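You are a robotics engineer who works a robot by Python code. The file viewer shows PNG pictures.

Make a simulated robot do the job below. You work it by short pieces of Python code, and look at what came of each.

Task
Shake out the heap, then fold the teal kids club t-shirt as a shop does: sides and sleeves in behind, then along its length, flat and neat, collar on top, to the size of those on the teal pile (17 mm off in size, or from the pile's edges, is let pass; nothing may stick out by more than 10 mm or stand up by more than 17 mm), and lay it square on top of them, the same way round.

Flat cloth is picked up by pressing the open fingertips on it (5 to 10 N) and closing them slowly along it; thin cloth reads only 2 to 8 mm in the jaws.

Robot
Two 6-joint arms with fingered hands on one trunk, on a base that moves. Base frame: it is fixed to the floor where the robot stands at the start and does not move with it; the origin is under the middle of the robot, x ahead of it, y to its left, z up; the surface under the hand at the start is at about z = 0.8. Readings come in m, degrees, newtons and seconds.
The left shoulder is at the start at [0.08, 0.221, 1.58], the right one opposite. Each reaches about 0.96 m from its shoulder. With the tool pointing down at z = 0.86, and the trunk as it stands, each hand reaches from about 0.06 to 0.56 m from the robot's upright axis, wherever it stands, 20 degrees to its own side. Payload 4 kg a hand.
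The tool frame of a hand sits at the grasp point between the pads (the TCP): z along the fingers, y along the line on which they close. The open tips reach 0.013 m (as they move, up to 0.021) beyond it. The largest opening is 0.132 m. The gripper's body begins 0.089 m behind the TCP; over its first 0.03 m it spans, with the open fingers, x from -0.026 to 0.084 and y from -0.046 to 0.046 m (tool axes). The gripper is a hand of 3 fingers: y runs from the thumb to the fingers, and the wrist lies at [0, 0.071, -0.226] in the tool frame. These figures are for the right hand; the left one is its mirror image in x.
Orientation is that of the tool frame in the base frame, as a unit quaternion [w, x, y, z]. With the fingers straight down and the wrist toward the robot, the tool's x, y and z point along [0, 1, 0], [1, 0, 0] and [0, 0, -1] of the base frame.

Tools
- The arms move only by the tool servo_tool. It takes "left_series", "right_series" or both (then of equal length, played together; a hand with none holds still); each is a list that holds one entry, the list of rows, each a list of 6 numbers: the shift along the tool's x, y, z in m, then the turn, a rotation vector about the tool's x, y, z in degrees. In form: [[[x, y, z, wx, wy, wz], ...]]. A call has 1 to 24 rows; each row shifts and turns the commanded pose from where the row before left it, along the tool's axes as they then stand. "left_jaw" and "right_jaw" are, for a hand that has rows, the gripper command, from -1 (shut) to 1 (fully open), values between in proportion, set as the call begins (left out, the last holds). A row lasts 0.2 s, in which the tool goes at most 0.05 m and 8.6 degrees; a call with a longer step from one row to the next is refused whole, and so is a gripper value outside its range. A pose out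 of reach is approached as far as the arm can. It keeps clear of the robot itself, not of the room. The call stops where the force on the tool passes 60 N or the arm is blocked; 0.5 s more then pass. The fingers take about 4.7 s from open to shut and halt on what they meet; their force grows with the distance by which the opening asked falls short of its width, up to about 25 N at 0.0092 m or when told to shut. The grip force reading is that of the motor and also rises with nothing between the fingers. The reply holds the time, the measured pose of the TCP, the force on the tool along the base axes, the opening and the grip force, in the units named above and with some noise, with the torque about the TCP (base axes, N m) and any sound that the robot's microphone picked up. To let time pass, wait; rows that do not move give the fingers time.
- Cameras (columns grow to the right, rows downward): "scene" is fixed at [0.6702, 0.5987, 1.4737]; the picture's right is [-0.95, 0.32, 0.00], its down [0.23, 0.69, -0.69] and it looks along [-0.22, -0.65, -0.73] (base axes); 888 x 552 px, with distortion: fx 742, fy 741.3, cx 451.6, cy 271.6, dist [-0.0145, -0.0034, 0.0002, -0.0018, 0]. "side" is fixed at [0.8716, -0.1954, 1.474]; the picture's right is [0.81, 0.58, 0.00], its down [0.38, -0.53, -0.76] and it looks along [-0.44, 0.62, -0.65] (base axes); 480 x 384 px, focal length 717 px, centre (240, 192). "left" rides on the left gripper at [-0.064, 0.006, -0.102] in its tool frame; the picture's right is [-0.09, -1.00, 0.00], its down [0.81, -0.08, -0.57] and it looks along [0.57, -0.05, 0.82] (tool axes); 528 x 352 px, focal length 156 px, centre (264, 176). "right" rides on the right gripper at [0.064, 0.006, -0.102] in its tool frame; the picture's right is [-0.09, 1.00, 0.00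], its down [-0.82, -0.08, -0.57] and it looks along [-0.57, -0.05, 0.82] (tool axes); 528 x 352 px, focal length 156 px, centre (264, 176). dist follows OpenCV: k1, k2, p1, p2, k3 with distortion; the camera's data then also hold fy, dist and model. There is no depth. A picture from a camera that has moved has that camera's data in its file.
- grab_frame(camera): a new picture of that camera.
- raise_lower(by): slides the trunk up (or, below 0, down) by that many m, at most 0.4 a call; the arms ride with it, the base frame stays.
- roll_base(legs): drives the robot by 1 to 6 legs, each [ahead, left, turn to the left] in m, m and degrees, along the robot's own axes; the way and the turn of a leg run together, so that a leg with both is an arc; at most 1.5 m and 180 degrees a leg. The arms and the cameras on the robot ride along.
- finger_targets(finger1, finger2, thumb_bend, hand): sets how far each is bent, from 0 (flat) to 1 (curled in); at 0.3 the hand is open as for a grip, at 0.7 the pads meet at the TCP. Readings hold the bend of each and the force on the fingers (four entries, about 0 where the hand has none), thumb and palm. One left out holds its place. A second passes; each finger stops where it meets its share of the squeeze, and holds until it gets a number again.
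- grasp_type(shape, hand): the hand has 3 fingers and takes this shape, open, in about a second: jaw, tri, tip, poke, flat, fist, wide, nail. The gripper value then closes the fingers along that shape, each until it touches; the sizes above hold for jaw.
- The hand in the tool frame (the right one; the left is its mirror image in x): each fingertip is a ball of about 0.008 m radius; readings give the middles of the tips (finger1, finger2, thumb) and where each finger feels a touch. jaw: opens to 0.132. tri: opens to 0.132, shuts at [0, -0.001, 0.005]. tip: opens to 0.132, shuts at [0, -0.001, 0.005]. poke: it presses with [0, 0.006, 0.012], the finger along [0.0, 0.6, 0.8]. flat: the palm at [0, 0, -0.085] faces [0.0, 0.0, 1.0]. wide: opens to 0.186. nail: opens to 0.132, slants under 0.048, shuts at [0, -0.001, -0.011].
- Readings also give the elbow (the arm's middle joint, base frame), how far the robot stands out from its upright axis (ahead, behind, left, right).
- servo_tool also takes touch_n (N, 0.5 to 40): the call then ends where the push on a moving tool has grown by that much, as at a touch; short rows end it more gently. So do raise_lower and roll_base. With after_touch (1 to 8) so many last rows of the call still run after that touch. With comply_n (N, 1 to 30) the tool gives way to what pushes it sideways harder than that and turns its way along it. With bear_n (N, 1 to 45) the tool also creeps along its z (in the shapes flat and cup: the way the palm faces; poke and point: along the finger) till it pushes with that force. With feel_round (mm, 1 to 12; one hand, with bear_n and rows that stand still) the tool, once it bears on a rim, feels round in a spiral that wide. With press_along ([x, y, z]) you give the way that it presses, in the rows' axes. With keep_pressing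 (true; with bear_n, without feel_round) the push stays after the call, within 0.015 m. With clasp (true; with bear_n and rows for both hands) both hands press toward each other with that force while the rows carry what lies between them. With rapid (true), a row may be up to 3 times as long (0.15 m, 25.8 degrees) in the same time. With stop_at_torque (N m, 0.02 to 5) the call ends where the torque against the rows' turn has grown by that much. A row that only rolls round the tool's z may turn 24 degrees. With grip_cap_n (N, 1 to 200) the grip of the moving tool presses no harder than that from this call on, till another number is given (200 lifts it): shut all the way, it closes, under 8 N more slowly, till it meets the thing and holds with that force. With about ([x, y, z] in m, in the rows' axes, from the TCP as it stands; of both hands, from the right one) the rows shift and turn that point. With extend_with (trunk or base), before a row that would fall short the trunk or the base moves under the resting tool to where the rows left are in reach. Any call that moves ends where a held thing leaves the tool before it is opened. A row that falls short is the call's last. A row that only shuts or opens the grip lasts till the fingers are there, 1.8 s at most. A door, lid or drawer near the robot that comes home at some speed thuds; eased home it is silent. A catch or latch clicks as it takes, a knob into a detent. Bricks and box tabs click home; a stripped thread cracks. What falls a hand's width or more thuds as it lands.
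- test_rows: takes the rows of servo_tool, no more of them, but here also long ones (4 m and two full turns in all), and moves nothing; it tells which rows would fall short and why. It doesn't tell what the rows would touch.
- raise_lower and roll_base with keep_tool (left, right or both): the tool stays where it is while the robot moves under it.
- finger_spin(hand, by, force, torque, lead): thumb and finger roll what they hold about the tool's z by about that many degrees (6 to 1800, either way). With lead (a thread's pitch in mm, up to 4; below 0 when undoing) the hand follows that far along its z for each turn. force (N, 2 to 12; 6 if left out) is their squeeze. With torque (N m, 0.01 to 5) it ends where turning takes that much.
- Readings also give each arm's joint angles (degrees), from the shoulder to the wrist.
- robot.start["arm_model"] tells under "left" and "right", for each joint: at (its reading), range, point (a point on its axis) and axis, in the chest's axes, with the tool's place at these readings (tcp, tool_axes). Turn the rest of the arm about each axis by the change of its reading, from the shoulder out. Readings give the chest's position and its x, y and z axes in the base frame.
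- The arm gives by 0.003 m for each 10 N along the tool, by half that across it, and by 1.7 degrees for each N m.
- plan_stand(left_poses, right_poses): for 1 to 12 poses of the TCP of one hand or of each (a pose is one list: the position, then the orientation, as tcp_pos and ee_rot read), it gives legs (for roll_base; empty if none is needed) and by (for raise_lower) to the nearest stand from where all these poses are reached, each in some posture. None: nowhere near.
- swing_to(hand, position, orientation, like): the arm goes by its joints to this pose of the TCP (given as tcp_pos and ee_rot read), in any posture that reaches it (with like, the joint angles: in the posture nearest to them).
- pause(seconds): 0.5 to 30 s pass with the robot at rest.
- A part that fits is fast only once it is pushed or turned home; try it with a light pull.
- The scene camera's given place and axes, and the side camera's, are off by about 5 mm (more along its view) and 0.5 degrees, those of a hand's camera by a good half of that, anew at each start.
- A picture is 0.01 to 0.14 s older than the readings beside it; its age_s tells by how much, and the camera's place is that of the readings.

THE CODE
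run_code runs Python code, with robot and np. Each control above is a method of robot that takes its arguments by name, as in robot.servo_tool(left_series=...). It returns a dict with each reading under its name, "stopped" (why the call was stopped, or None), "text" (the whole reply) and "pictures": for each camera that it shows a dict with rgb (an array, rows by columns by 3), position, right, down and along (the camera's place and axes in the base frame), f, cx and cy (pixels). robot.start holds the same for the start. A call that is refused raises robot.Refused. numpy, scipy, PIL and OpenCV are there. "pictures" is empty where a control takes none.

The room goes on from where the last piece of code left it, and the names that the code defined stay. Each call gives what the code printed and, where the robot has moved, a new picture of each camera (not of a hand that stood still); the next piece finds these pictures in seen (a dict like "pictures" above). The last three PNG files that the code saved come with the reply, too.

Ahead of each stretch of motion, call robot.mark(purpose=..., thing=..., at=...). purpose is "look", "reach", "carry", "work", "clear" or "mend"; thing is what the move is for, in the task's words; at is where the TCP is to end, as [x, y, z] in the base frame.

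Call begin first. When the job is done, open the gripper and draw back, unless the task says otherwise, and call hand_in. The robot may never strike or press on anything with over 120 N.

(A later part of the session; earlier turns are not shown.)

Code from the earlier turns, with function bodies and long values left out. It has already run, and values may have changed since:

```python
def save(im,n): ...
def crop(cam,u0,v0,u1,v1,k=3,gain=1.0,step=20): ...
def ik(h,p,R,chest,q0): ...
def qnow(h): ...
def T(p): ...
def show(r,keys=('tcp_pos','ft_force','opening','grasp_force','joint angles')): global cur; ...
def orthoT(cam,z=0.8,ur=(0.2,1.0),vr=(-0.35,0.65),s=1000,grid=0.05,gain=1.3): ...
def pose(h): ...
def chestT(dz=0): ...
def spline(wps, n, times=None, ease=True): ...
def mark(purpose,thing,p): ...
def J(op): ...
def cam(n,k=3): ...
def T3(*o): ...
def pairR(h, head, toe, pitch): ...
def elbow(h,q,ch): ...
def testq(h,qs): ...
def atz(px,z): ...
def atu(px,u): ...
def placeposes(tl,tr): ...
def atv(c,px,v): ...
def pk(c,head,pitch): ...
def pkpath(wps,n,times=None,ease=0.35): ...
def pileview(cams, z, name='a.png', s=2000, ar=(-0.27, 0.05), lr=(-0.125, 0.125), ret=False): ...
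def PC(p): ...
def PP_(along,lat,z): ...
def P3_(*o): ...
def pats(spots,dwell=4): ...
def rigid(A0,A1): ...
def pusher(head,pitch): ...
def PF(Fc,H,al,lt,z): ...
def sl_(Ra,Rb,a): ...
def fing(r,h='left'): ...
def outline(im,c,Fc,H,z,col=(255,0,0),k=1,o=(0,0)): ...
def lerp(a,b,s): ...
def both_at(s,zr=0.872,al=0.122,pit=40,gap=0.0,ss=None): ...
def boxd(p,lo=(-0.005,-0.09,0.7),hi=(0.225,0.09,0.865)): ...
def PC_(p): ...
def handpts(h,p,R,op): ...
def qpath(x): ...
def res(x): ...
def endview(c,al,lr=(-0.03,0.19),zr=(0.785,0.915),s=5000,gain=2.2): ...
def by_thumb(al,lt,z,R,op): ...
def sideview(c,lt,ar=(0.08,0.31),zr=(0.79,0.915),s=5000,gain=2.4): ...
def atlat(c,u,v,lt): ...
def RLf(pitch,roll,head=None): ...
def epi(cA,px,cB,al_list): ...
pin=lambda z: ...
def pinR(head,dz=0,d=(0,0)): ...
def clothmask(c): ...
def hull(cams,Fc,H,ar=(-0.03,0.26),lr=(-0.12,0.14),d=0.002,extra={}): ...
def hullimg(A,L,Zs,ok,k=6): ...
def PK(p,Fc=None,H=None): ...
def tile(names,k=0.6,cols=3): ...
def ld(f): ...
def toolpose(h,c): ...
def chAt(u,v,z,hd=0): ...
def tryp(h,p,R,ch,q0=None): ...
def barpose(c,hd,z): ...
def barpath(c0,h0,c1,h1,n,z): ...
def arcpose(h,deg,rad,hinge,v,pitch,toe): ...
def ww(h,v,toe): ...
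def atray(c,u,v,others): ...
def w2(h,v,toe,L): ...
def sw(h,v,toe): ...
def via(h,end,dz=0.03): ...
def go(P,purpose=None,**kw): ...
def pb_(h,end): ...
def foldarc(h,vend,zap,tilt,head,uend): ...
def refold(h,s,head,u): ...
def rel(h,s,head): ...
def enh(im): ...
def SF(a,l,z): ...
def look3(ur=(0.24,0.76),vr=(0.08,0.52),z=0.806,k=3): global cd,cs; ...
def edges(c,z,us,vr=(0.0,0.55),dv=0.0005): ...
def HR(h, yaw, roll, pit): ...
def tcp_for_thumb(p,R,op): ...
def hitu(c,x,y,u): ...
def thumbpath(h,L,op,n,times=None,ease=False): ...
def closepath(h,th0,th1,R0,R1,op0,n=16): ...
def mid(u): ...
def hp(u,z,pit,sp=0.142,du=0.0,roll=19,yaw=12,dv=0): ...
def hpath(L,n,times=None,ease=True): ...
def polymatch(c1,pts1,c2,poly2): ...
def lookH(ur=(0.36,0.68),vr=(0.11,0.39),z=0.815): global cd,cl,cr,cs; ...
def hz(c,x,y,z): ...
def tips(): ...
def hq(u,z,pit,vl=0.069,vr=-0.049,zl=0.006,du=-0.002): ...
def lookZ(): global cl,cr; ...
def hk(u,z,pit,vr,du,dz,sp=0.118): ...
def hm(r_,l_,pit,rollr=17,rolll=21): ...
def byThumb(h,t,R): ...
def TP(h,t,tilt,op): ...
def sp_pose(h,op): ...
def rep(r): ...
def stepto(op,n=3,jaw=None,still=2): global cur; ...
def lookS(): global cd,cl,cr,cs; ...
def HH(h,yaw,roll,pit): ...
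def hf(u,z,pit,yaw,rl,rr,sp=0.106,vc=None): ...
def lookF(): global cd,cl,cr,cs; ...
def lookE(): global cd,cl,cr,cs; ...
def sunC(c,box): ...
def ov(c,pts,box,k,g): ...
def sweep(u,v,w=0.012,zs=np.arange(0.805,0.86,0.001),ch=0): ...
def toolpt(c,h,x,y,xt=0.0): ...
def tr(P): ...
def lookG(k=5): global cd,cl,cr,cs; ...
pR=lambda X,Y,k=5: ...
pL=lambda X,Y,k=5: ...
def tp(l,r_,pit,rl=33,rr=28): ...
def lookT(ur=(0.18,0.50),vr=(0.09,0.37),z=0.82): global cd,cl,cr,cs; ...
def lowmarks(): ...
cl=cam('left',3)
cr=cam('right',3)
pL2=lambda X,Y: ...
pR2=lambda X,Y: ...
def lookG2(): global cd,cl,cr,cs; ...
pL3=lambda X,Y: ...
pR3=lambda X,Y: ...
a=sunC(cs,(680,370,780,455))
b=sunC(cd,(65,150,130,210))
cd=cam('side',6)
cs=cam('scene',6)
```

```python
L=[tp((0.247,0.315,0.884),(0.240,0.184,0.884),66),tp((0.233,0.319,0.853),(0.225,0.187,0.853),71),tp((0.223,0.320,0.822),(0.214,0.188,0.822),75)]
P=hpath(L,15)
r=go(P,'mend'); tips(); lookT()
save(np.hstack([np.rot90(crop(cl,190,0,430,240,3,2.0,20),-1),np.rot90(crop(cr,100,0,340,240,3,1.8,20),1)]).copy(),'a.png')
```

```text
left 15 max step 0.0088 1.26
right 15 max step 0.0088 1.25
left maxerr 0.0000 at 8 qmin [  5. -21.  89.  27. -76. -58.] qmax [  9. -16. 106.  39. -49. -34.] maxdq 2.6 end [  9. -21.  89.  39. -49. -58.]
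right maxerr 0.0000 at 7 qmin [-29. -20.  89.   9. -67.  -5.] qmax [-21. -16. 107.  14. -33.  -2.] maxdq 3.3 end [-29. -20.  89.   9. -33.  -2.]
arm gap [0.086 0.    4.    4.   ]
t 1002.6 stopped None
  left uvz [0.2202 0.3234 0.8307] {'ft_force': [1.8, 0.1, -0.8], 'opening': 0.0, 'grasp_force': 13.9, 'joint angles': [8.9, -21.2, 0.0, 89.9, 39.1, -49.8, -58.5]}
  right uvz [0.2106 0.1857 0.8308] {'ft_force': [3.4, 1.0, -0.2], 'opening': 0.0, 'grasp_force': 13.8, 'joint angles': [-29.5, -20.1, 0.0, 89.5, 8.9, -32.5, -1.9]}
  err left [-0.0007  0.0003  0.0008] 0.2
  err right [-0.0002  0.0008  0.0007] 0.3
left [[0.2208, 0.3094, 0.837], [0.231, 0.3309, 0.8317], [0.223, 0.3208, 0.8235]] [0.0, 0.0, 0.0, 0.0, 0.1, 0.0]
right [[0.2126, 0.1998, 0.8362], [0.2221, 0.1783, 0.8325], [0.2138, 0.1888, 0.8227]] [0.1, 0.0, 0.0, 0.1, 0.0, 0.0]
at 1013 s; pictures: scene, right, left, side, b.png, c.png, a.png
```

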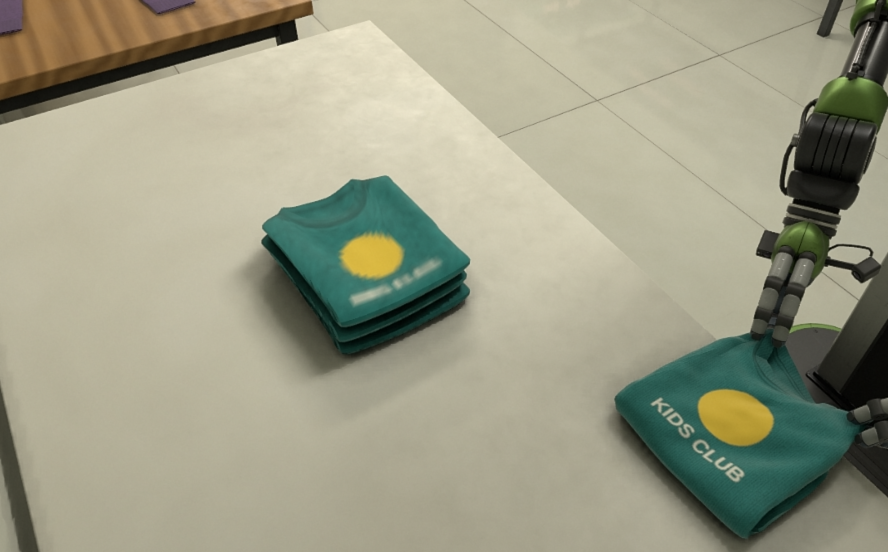

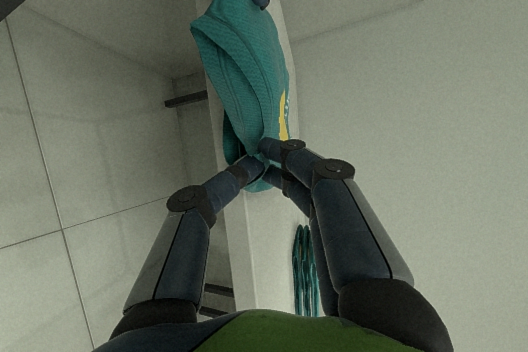

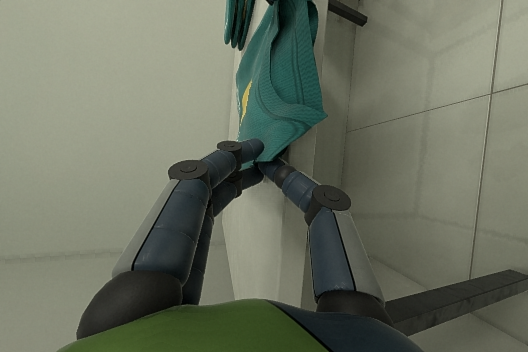

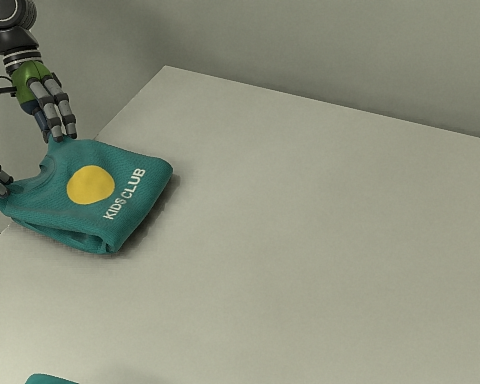

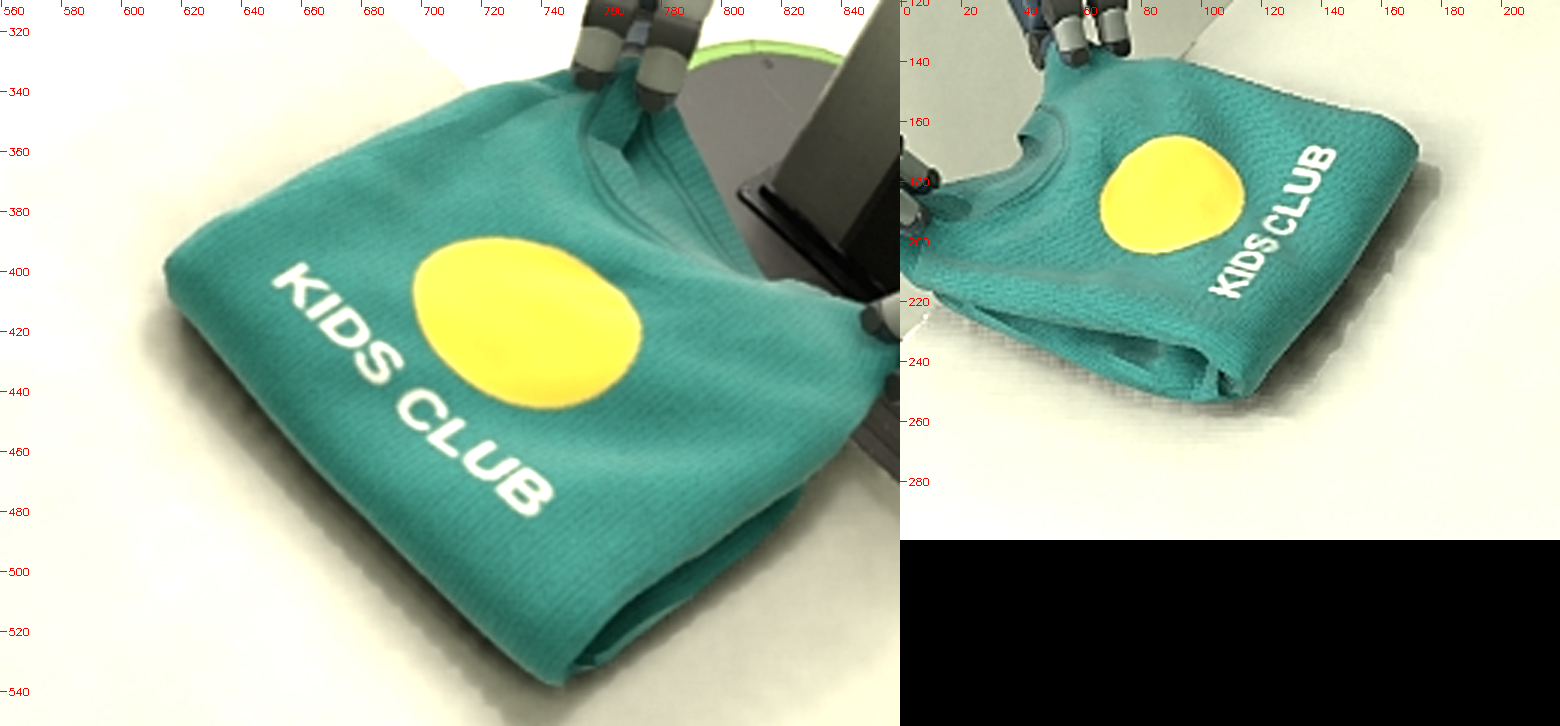

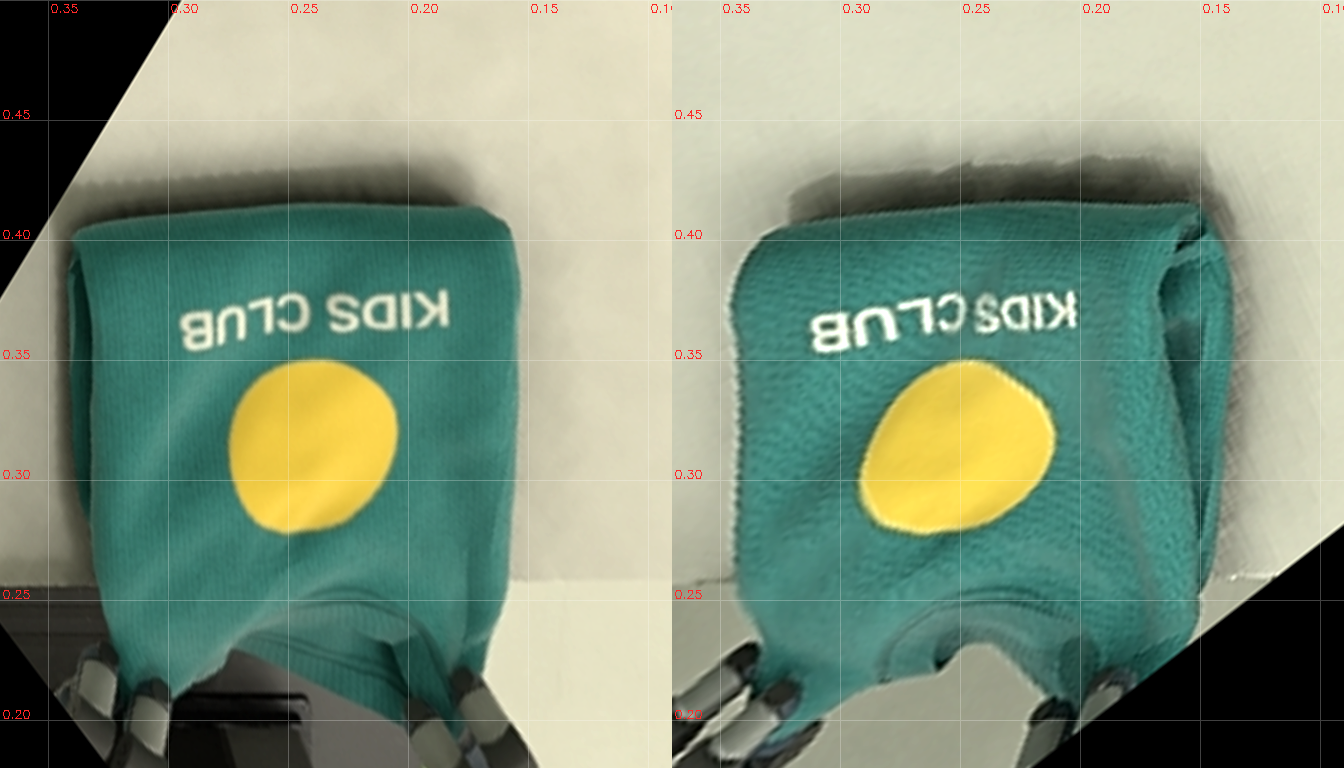

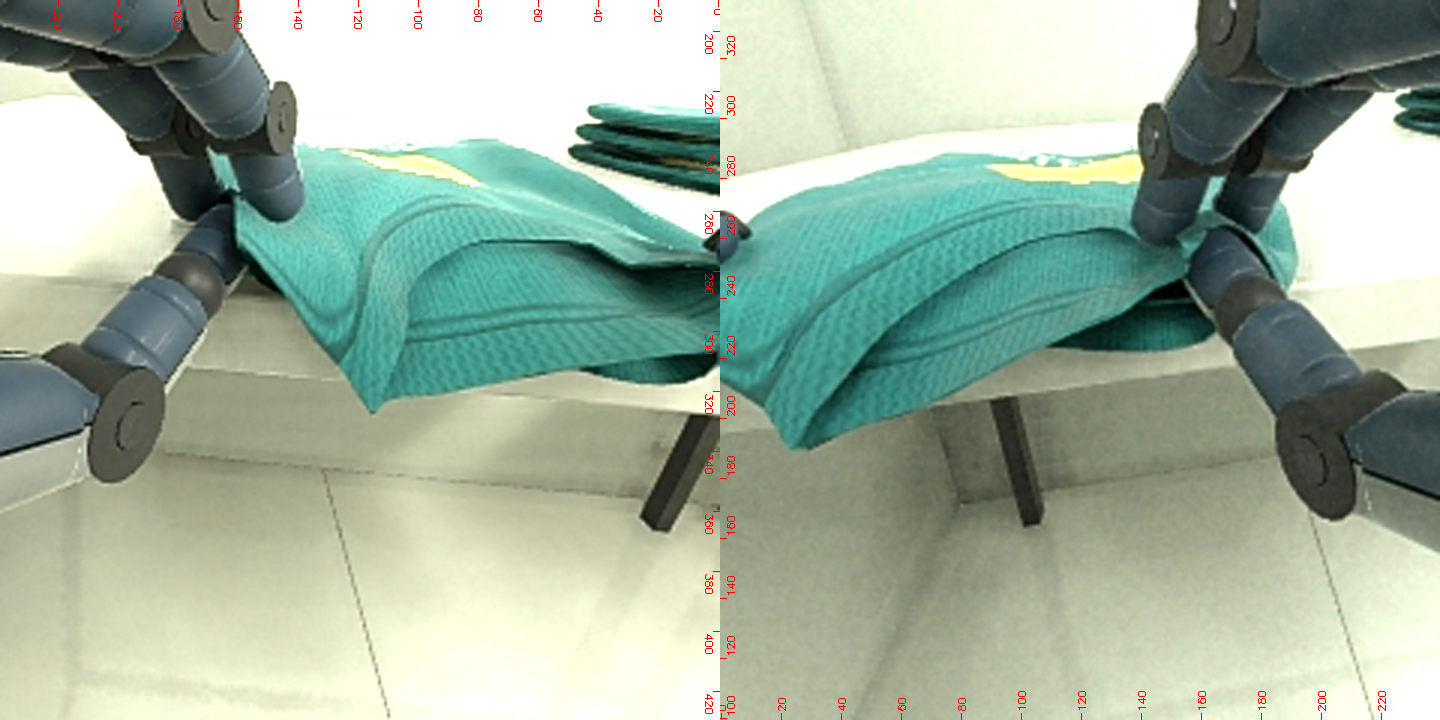

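```python
a=sunC(cs,(685,375,785,455)); b=sunC(cd,(60,155,125,212)); print(T3((cs,*a),(cd,*b)))
for u,v in [(0.375,0.195),(0.375,0.22),(0.375,0.25),(0.37,0.28),(0.355,0.243),(0.325,0.21),(0.325,0.28),(0.29,0.25)]: print((u,v),np.round(sweep(u,v),3))
def rayz(c,x,y,u):
    a=hz(c,x,y,0.80); b=hz(c,x,y,0.81); t=(u-a[0])/(b[0]-a[0]); return (a+t*(b-a)).round(3)
print('left cam',T(cl['position']).round(3),'right cam',T(cr['position']).round(3))
for X,Y in [(500,139),(450,143),(400,146),(330,145)]:
    x,y=190+Y/3,(719-X)/3; print('L',rayz(cl,x,y,0.395),rayz(cl,x,y,0.34))
for X,Y in [(950,154),(1000,155),(1100,153),(860,168)]:
    x,y=100+(719-Y)/3,(X-720)/3; print('R',rayz(cr,x,y,0.395),rayz(cr,x,y,0.33),rayz(cr,x,y,0.28))
save(crop(cd,0,150,190,275,7,1.8,10),'a.png')
```

```text
(array([0.3193, 0.2434, 0.827 ]), [0.7, 0.5])
(0.375, 0.195) [0.911 0.834]
(0.375, 0.22) [0.791 0.832]
(0.375, 0.25) [0.857 0.825]
(0.37, 0.28) [0.687 0.837]
(0.355, 0.243) [0.985 0.827]
(0.325, 0.21) [0.974 0.825]
(0.325, 0.28) [0.888 0.83 ]
(0.29, 0.25) [0.998 0.832]
left cam [0.106 0.327 0.865] right cam [0.1   0.191 0.87 ]
L [0.395 0.156 0.836] [0.34  0.189 0.841]
L [0.395 0.184 0.831] [0.34  0.212 0.838]
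L [0.395 0.213 0.827] [0.34  0.235 0.835]
L [0.395 0.255 0.825] [0.34  0.269 0.833]
R [0.395 0.327 0.834] [0.33  0.297 0.842] [0.28  0.274 0.848]
R [0.395 0.3   0.832] [0.33  0.276 0.84 ] [0.28  0.258 0.846]
R [0.395 0.243 0.829] [0.33  0.231 0.838] [0.28  0.222 0.845]
R [0.395 0.377 0.83 ] [0.33  0.336 0.838] [0.28  0.305 0.845]
at 1013 s; pictures: a.png
```

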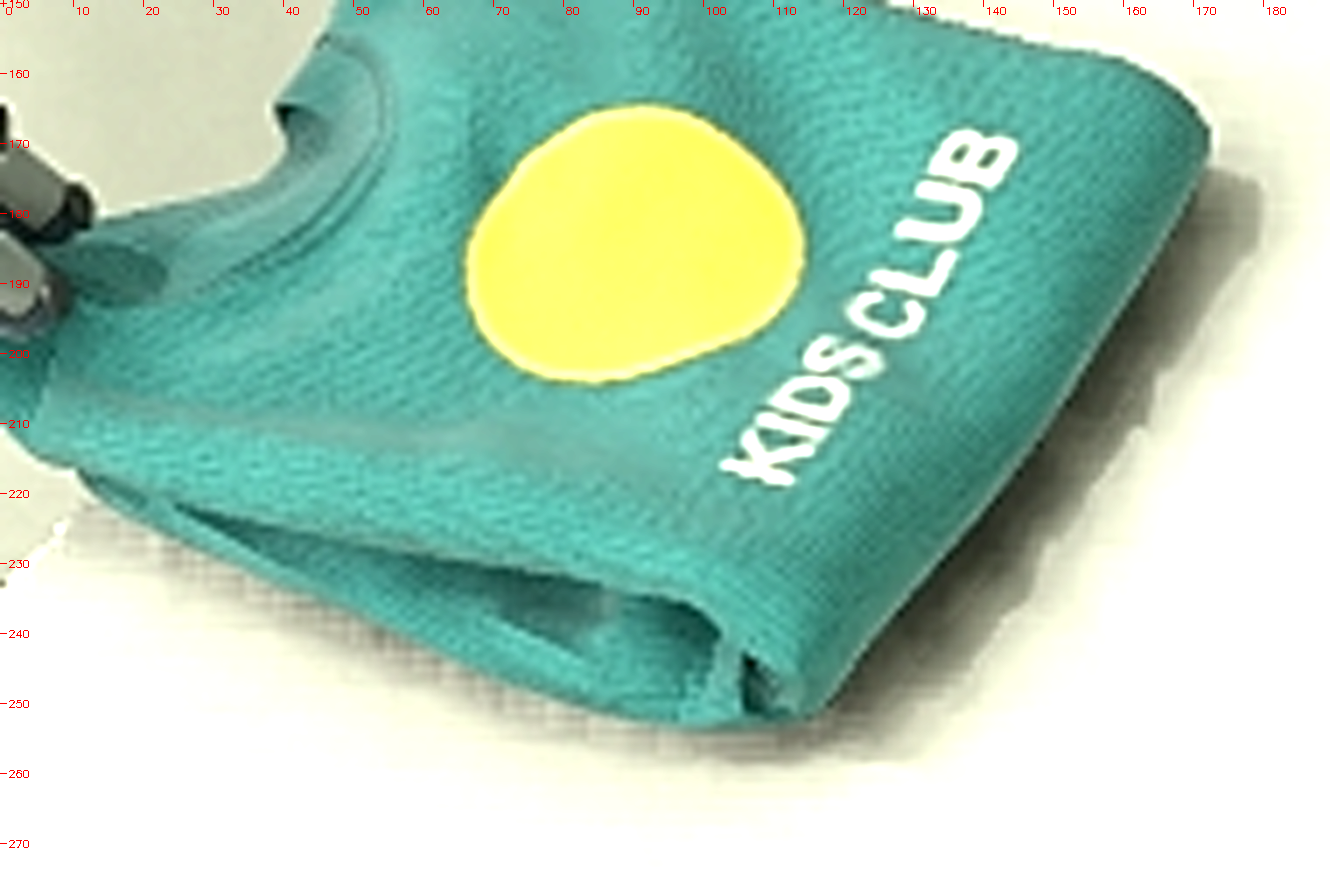

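```python
RGl=pairR('left',0,-45,5); RGr=pairR('right',0,5,5)
print(chestT()[0], np.round(RGr,2))
for cu in (-0.267,-0.30):
  for cv in (0.197,0.25,0.30):
    for cz in (1.471,1.42):
        ch=chAt(cu,cv,cz,-0.9); out=[]
        for h,pp,R in (('left',(0.19,0.335,0.79),RGl),('left',(0.22,0.312,0.806),RGl),('right',(0.17,0.175,0.78),RGr),('right',(0.22,0.18,0.806),RGr)):
            q,e=ik(h,np.array(pp),R,ch,qnow(h)); out.append((q.round().astype(int).tolist(),round(e,3)))
        print(cu,cv,cz,out)
```

```text
[-0.22754363  0.19683086  1.4713    ] [[-0.09  0.09  0.99]
 [ 1.    0.    0.09]
 [ 0.01  1.   -0.09]]
-0.267 0.197 1.471 [([20, -10, 66, 58, -52, -99], np.float64(0.0)), ([13, -8, 68, 57, -49, -91], np.float64(0.0)), ([-52, -10, 65, -59, -36, 90], np.float64(0.0)), ([-44, -7, 68, -51, -34, 75], np.float64(0.0))]
-0.267 0.197 1.42 [([20, -15, 80, 52, -58, -89], np.float64(0.0)), ([13, -13, 82, 51, -55, -81], np.float64(0.0)), ([-52, -15, 80, -49, -42, 77], np.float64(0.0)), ([-44, -12, 82, -42, -41, 64], np.float64(0.0))]
-0.267 0.25 1.471 [([7, -11, 67, 60, -43, -91], np.float64(0.0)), ([2, -9, 69, 57, -41, -83], np.float64(0.0)), ([-42, -15, 70, -59, -29, 84], np.float64(0.0)), ([-35, -12, 73, -47, -28, 66], np.float64(0.0))]
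-0.267 0.25 1.42 [([7, -16, 82, 53, -48, -80], np.float64(0.0)), ([2, -14, 83, 49, -46, -72], np.float64(0.0)), ([-42, -20, 84, -47, -34, 69], np.float64(0.0)), ([-35, -17, 86, -37, -34, 54], np.float64(0.0))]
-0.267 0.3 1.471 [([-5, -11, 67, 61, -34, -83], np.float64(0.0)), ([-10, -8, 68, 56, -33, -74], np.float64(0.0)), ([-29, -19, 72, -56, -19, 72], np.float64(0.0)), ([-24, -16, 75, -38, -20, 49], np.float64(0.0))]
-0.267 0.3 1.42 [([-5, -16, 82, 50, -39, -70], np.float64(0.0)), ([-10, -13, 82, 45, -39, -61], np.float64(0.0)), ([-29, -24, 86, -40, -25, 54], np.float64(0.0)), ([-24, -20, 89, -27, -28, 37], np.float64(0.0))]
-0.3 0.197 1.471 [([18, -5, 61, 58, -51, -97], np.float64(0.0)), ([12, -3, 63, 57, -48, -90], np.float64(0.0)), ([-46, -7, 62, -58, -32, 85], np.float64(0.0)), ([-40, -4, 64, -49, -31, 71], np.float64(0.0))]
-0.3 0.197 1.42 [([18, -10, 77, 52, -57, -87], np.float64(0.0)), ([12, -8, 78, 50, -54, -79], np.float64(0.0)), ([-46, -12, 78, -47, -38, 71], np.float64(0.0)), ([-40, -8, 79, -39, -38, 59], np.float64(0.0))]
-0.3 0.25 1.471 [([7, -6, 63, 60, -43, -91], np.float64(0.0)), ([1, -4, 64, 57, -41, -83], np.float64(0.0)), ([-36, -12, 67, -57, -25, 77], np.float64(0.0)), ([-31, -8, 69, -44, -25, 60], np.float64(0.0))]
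-0.3 0.25 1.42 [([7, -12, 78, 52, -48, -79], np.float64(0.0)), ([1, -9, 78, 49, -47, -71], np.float64(0.0)), ([-36, -17, 81, -43, -31, 62], np.float64(0.0)), ([-31, -12, 83, -33, -33, 47], np.float64(0.0))]
-0.3 0.3 1.471 [([-4, -7, 63, 61, -35, -83], np.float64(0.0)), ([-8, -3, 63, 56, -34, -75], np.float64(0.0)), ([-24, -15, 69, -50, -17, 62], np.float64(0.0)), ([-21, -11, 72, -32, -20, 41], np.float64(0.0))]
-0.3 0.3 1.42 [([-4, -12, 78, 50, -40, -70], np.float64(0.0)), ([-8, -8, 78, 45, -40, -62], np.float64(0.0)), ([-24, -20, 84, -33, -24, 44], np.float64(0.0)), ([-21, -16, 85, -22, -28, 31], np.float64(0.0))]
at 1013 s; pictures: none, as the robot has not moved
```

```python
mark('reach','teal kids club t-shirt',pose('right')[0])
r=robot.roll_base(legs=[[-0.071,0.057,0]],keep_tool='both'); show(r); print(chestT()[0]); tips()
```

```text
t 1016.4 stopped None
  left uvz [0.2212 0.3239 0.8305] {'ft_force': [1.6, 0.0, -1.1], 'opening': 0.0, 'grasp_force': 13.7, 'joint angles': [-5.5, -11.4, 0.0, 82.3, 32.4, -43.7, -41.7]}
  right uvz [0.2112 0.1862 0.83  ] {'ft_force': [2.9, 1.1, -0.1], 'opening': 0.0, 'grasp_force': 14.3, 'joint angles': [-10.4, -13.4, 0.0, 84.3, 25.6, -39.6, -30.4]}
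[-0.29659975  0.25647105  1.4713    ]
left [[0.2218, 0.3099, 0.8368], [0.232, 0.3313, 0.8315], [0.224, 0.3213, 0.8233]] [0.0, 0.0, 0.1, 0.0, 0.0, 0.0]
right [[0.2133, 0.2003, 0.8354], [0.2227, 0.1788, 0.8317], [0.2144, 0.1893, 0.8219]] [0.1, 0.0, 0.0, 0.0, 0.0, 0.0]
at 1017 s; pictures: scene, side
```

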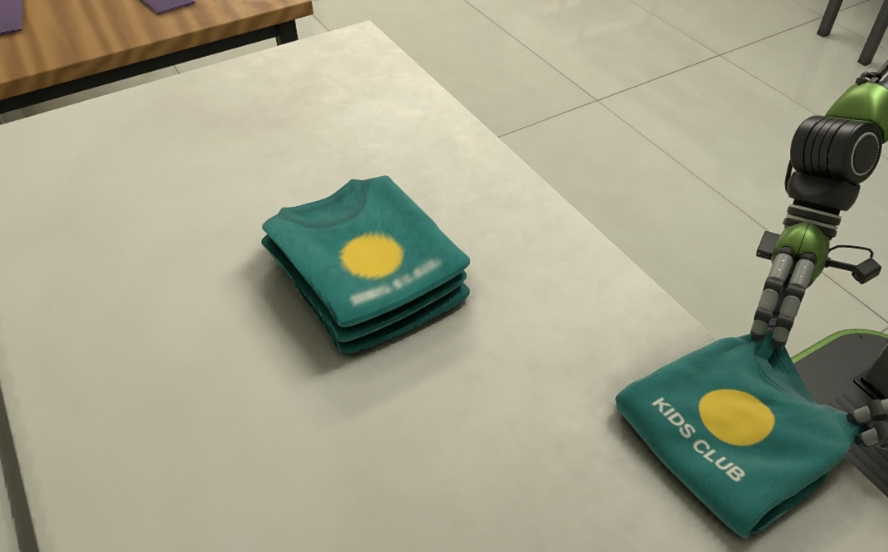

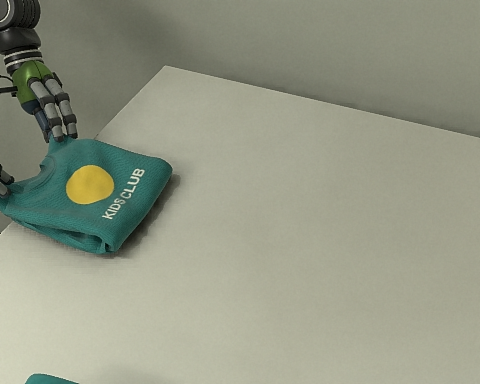

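```python
L=[tp((0.208,0.321,0.811),(0.198,0.189,0.811),78),tp((0.181,0.321,0.804),(0.171,0.189,0.804),82)]
P=hpath(L,11)
r=go(P,'work'); tips(); lookE()
```

```text
left 11 max step 0.0058 0.89
right 11 max step 0.0058 0.85
left maxerr 0.0000 at 5 qmin [ -7. -16.  78.  33. -43. -55.] qmax [ -5. -11.  81.  43. -30. -43.] maxdq 1.7 end [ -7. -16.  78.  43. -30. -55.]
right maxerr 0.0000 at 6 qmin [-13. -18.  80.  26. -39. -39.] qmax [-11. -13.  83.  33. -24. -31.] maxdq 1.8 end [-13. -18.  80.  33. -24. -39.]
arm gap [ 0.088 10.     4.     4.   ]
t 1020.2 stopped None
  left uvz [0.1768 0.3231 0.8117] {'ft_force': [2.3, 0.1, -1.5], 'opening': 0.0, 'grasp_force': 14.0, 'joint angles': [-7.5, -16.2, 0.0, 78.6, 42.5, -29.7, -54.5]}
  right uvz [0.1662 0.186  0.8118] {'ft_force': [3.6, 0.9, -0.3], 'opening': 0.0, 'grasp_force': 13.9, 'joint angles': [-13.3, -18.1, 0.0, 80.2, 33.3, -24.2, -39.7]}
  err left [-0.0005 -0.0004  0.0009] 0.3
  err right [-0.0007  0.0001  0.0002] 0.1
left [[0.1765, 0.3091, 0.8179], [0.1873, 0.3306, 0.8141], [0.1805, 0.3207, 0.8049]] [0.0, 0.0, 0.1, 0.0, 0.0, 0.1]
right [[0.1676, 0.2001, 0.8174], [0.1773, 0.1786, 0.8149], [0.1703, 0.1891, 0.8041]] [0.0, 0.1, 0.0, 0.1, 0.1, 0.0]
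at 1022 s; pictures: scene, right, left, side, a.png, b.png, c.png
```

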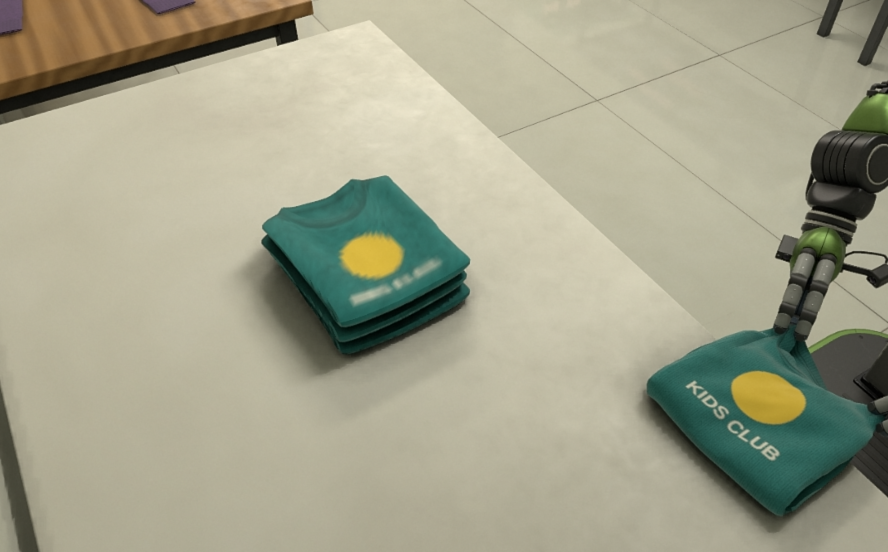

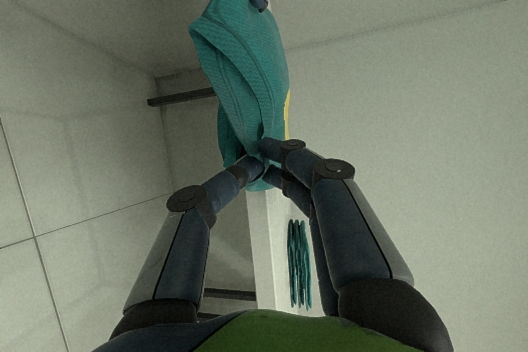

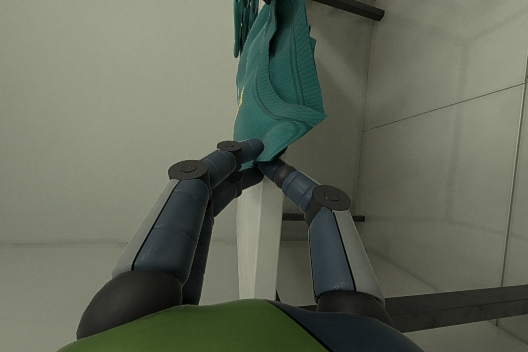

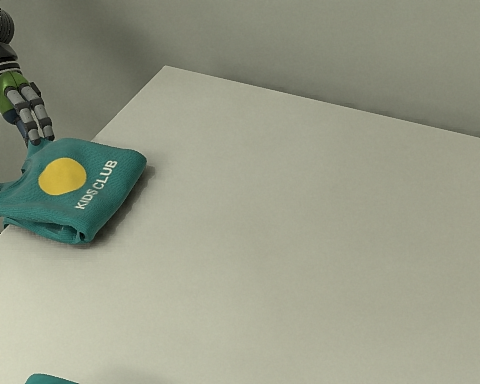

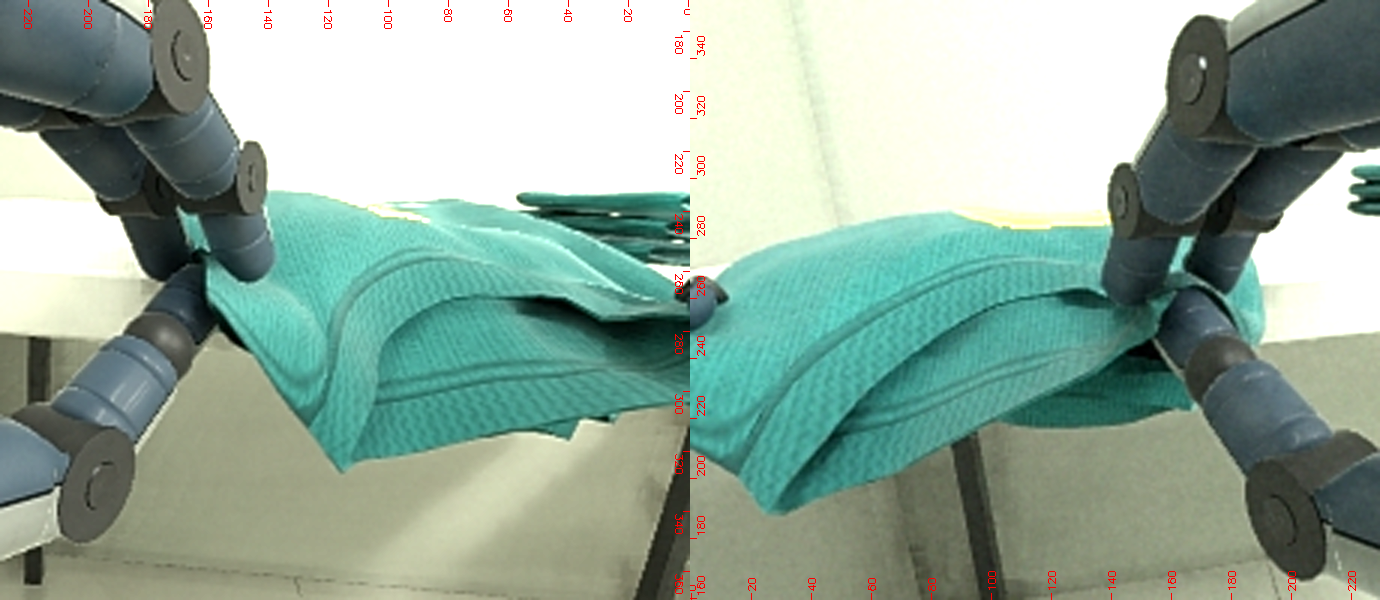

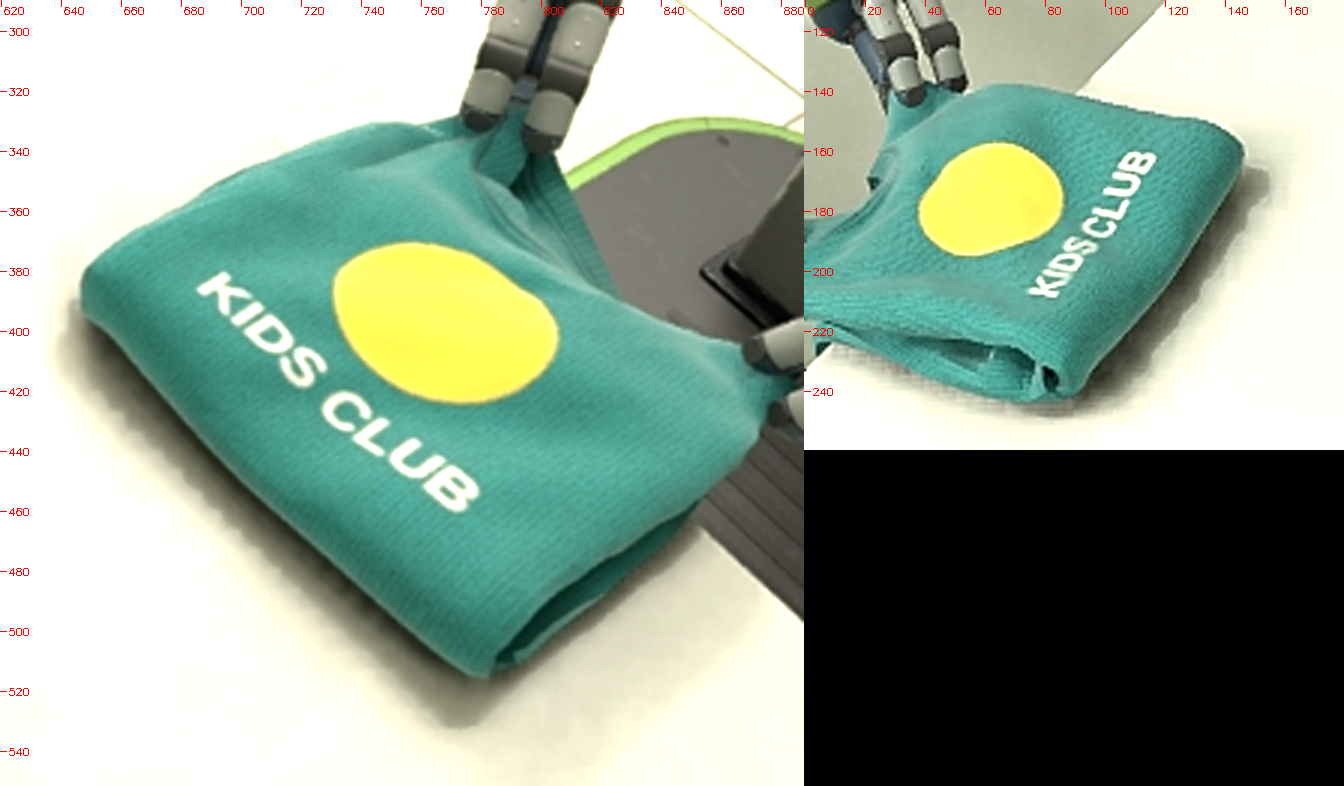

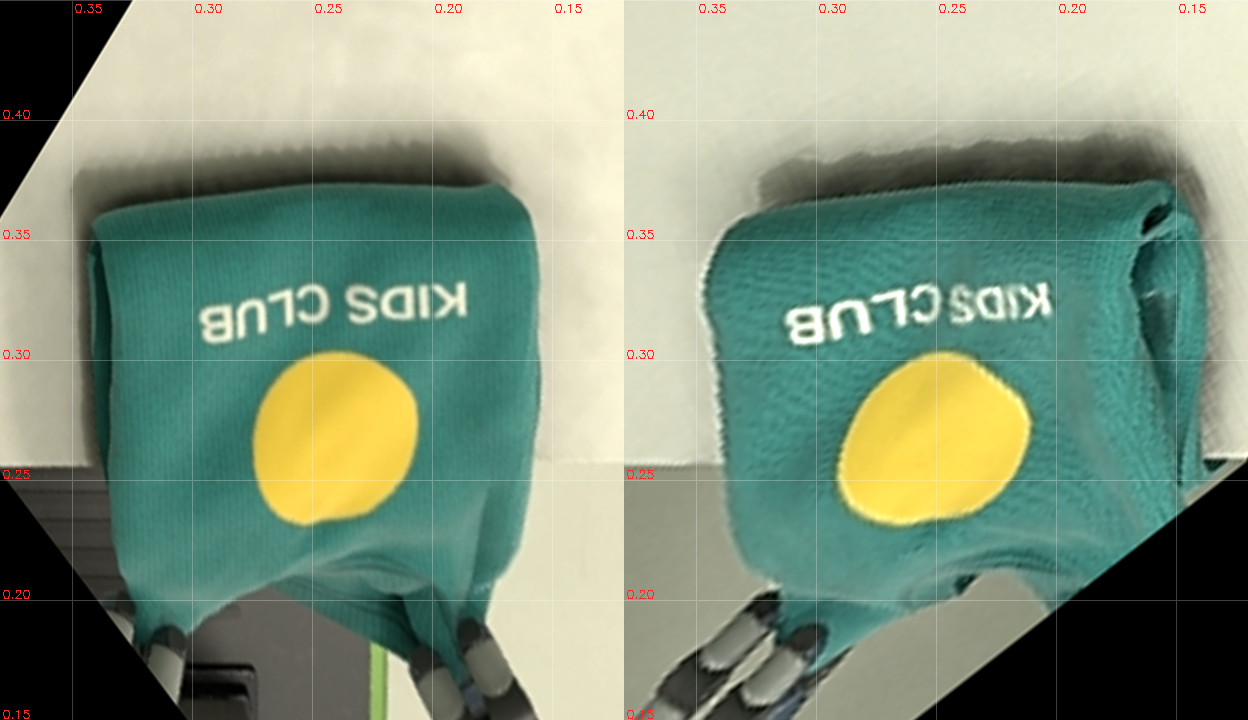

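```python
W=[pose('left'),(np.array([0.170,0.331,0.806]),pairR('left',0,-37,7)),(np.array([0.168,0.350,0.802]),pairR('left',0,-42,5)),(np.array([0.182,0.356,0.802]),RGl)]
P={'left':spline(W,15,times=[0,1,2,2.8])}
r=go(P,'reach',left_jaw=J(0.08)); tips(); lookE()
save(np.hstack([np.rot90(crop(cl,210,0,400,230,4,2.2,20),-1)]).copy(),'a.png')
save(np.hstack([np.rot90(crop(cr,140,0,330,230,4,2.0,20),1)]).copy(),'c.png')
```

```text
left 15 max step 0.0058 1.35
left maxerr 0.0000 at 7 qmin [ -7. -16.  68.  44. -46. -90.] qmax [ 10.  -9.  78.  58. -30. -57.] maxdq 4.5 end [ 10.  -9.  68.  58. -46. -90.]
arm gap [0.09 0.   4.   4.  ]
t 1025.7 stopped None
  left uvz [0.1821 0.3559 0.8007] {'ft_force': [1.4, 0.1, -1.0], 'opening': 0.0802, 'grasp_force': 0.0, 'joint angles': [9.5, -9.7, 0.0, 68.4, 57.9, -45.9, -89.5]}
  right uvz [0.1666 0.1861 0.8116] {'ft_force': [3.4, 1.0, -0.5], 'opening': 0.0, 'grasp_force': 13.8, 'joint angles': [-13.3, -18.1, 0.0, 80.2, 33.3, -24.3, -39.7]}
  err left [ 0.0001 -0.0001 -0.0013] 0.3
left [[0.1814, 0.3443, 0.8485], [0.1984, 0.3605, 0.8471], [0.1805, 0.353, 0.7517]] [0.1, 0.0, 0.1, 0.0, 0.0, 0.0]
right [[0.168, 0.2003, 0.8172], [0.1777, 0.1787, 0.8147], [0.1707, 0.1892, 0.8039]] [0.1, 0.0, 0.0, 0.1, 0.0, 0.1]
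at 1026 s; pictures: scene, left, side, b.png, a.png, c.png
```

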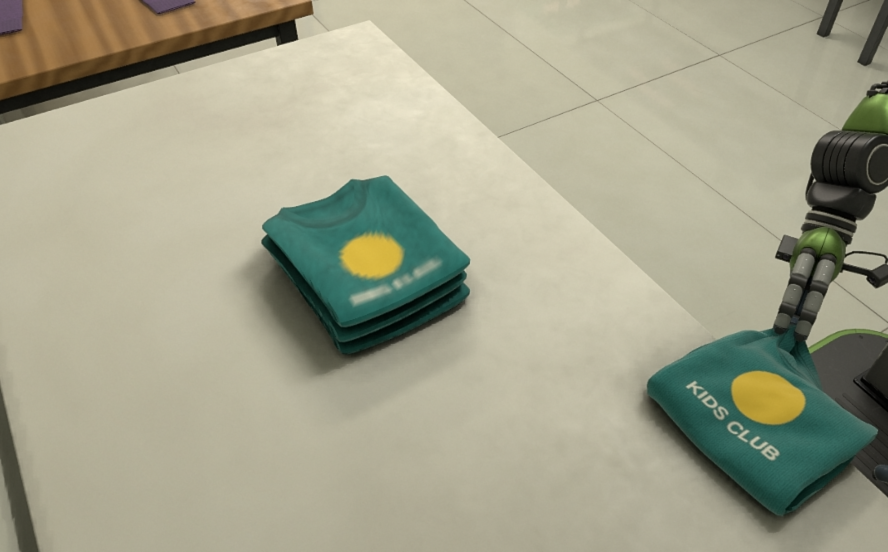

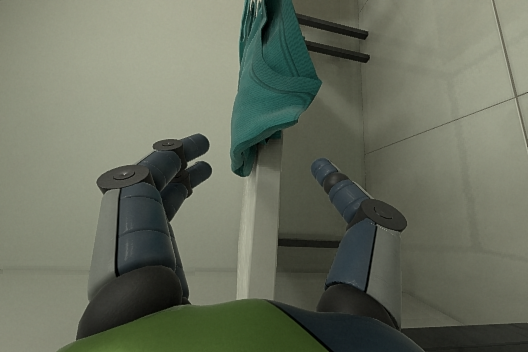

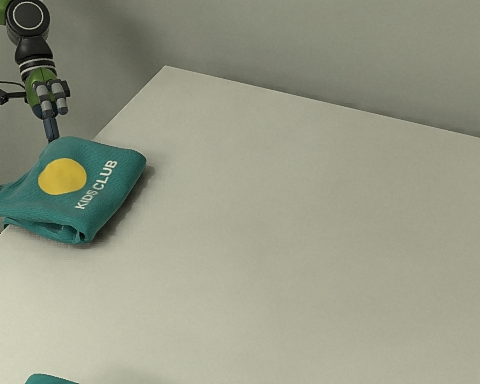

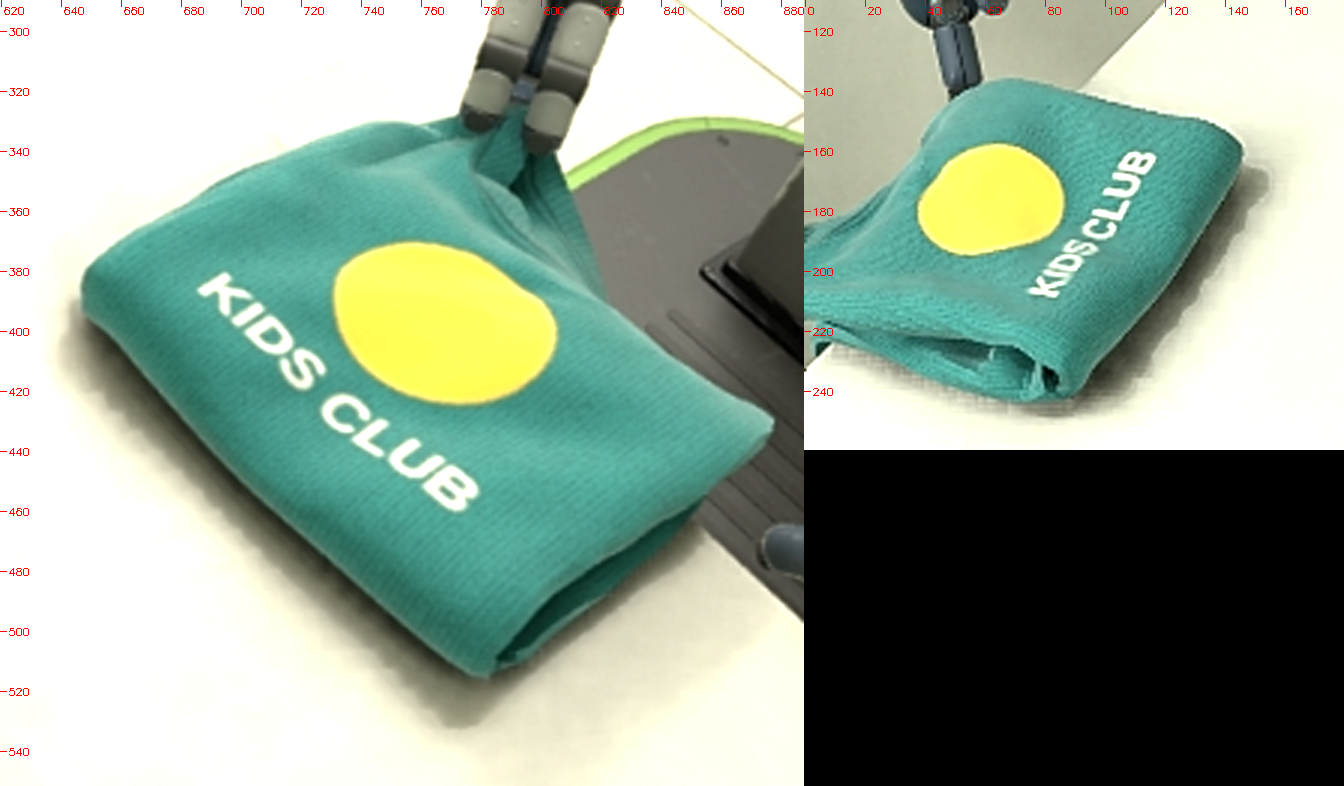

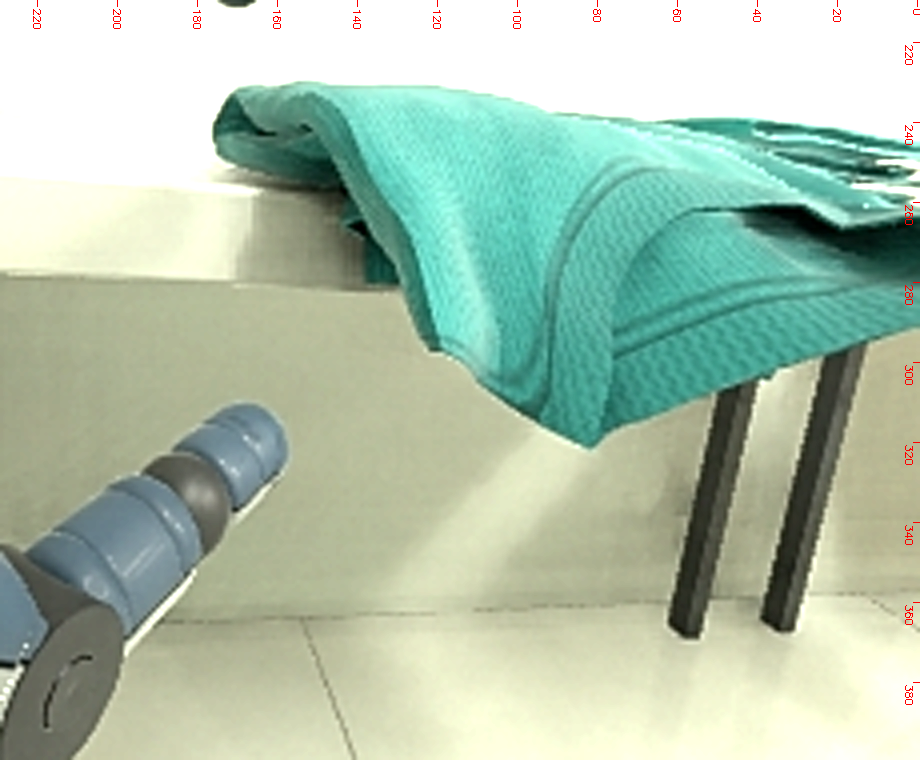

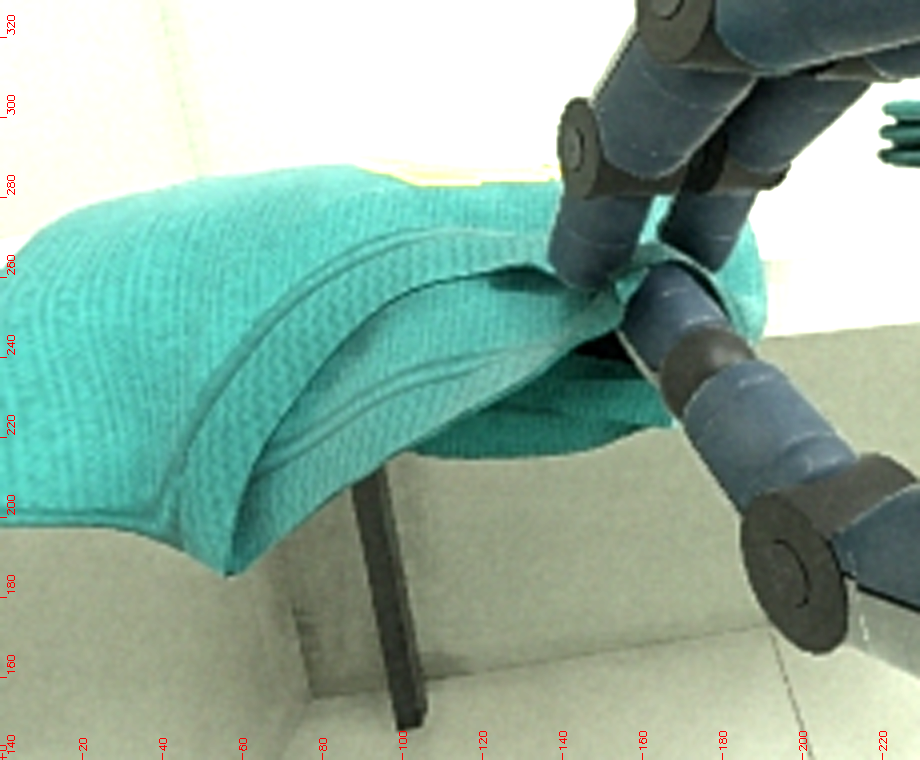

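```python
pL4=lambda X,Y:(210+Y/4,(919-X)/4); pR4=lambda X,Y:(140+(759-Y)/4,X/4)
print('neck tip',T3((cl,*pL4(592,447)),(cr,*pR4(228,575))))
print('sh corner',T3((cl,*pL4(433,350)),(cs,620+772/3,290+428/3)))
def rayv(c,x,y,v):
    a=hz(c,x,y,0.70); b=hz(c,x,y,0.71); t=(v-a[1])/(b[1]-a[1]); return (a+t*(b-a)).round(3)
print(T(cl['position']).round(3))
for X,Y in [(345,222),(367,282),(395,283),(340,187)]:
    print((X,Y),[rayz(cl,*pL4(X,Y),u) for u in (0.21,0.22,0.23)])
for X,Y in [(420,455),(520,460),(660,428)]:
    print('R',(X,Y),[rayz(cr,*pR4(X,Y),u) for u in (0.19,0.2,0.21)])
print('edge',rayz(cl,*pL4(300,186),0.2385),rayz(cl,*pL4(300,288),0.2385))
```

```text
neck tip (array([0.1773, 0.2784, 0.7546]), [1.9, 2.0])
sh corner (array([0.1671, 0.3235, 0.7774]), [0.6, 0.4])
[0.067 0.384 0.814]
(345, 222) [array([0.21 , 0.326, 0.794]), array([0.22 , 0.322, 0.792]), array([0.23 , 0.318, 0.791])]
(367, 282) [array([0.21 , 0.319, 0.779]), array([0.22 , 0.314, 0.776]), array([0.23 , 0.31 , 0.774])]
(395, 283) [array([0.21 , 0.311, 0.779]), array([0.22 , 0.306, 0.777]), array([0.23 , 0.301, 0.774])]
(340, 187) [array([0.21 , 0.329, 0.802]), array([0.22 , 0.325, 0.801]), array([0.23 , 0.321, 0.8  ])]
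R (420, 455) [array([0.19 , 0.242, 0.771]), array([0.2  , 0.246, 0.767]), array([0.21 , 0.249, 0.762])]
R (520, 460) [array([0.19 , 0.221, 0.767]), array([0.2  , 0.223, 0.762]), array([0.21 , 0.225, 0.757])]
R (660, 428) [array([0.19 , 0.188, 0.771]), array([0.2  , 0.187, 0.766]), array([0.21 , 0.187, 0.761])]
edge [0.238 0.33  0.799] [0.238 0.326 0.769]
at 1026 s; pictures: none, as the robot has not moved
```

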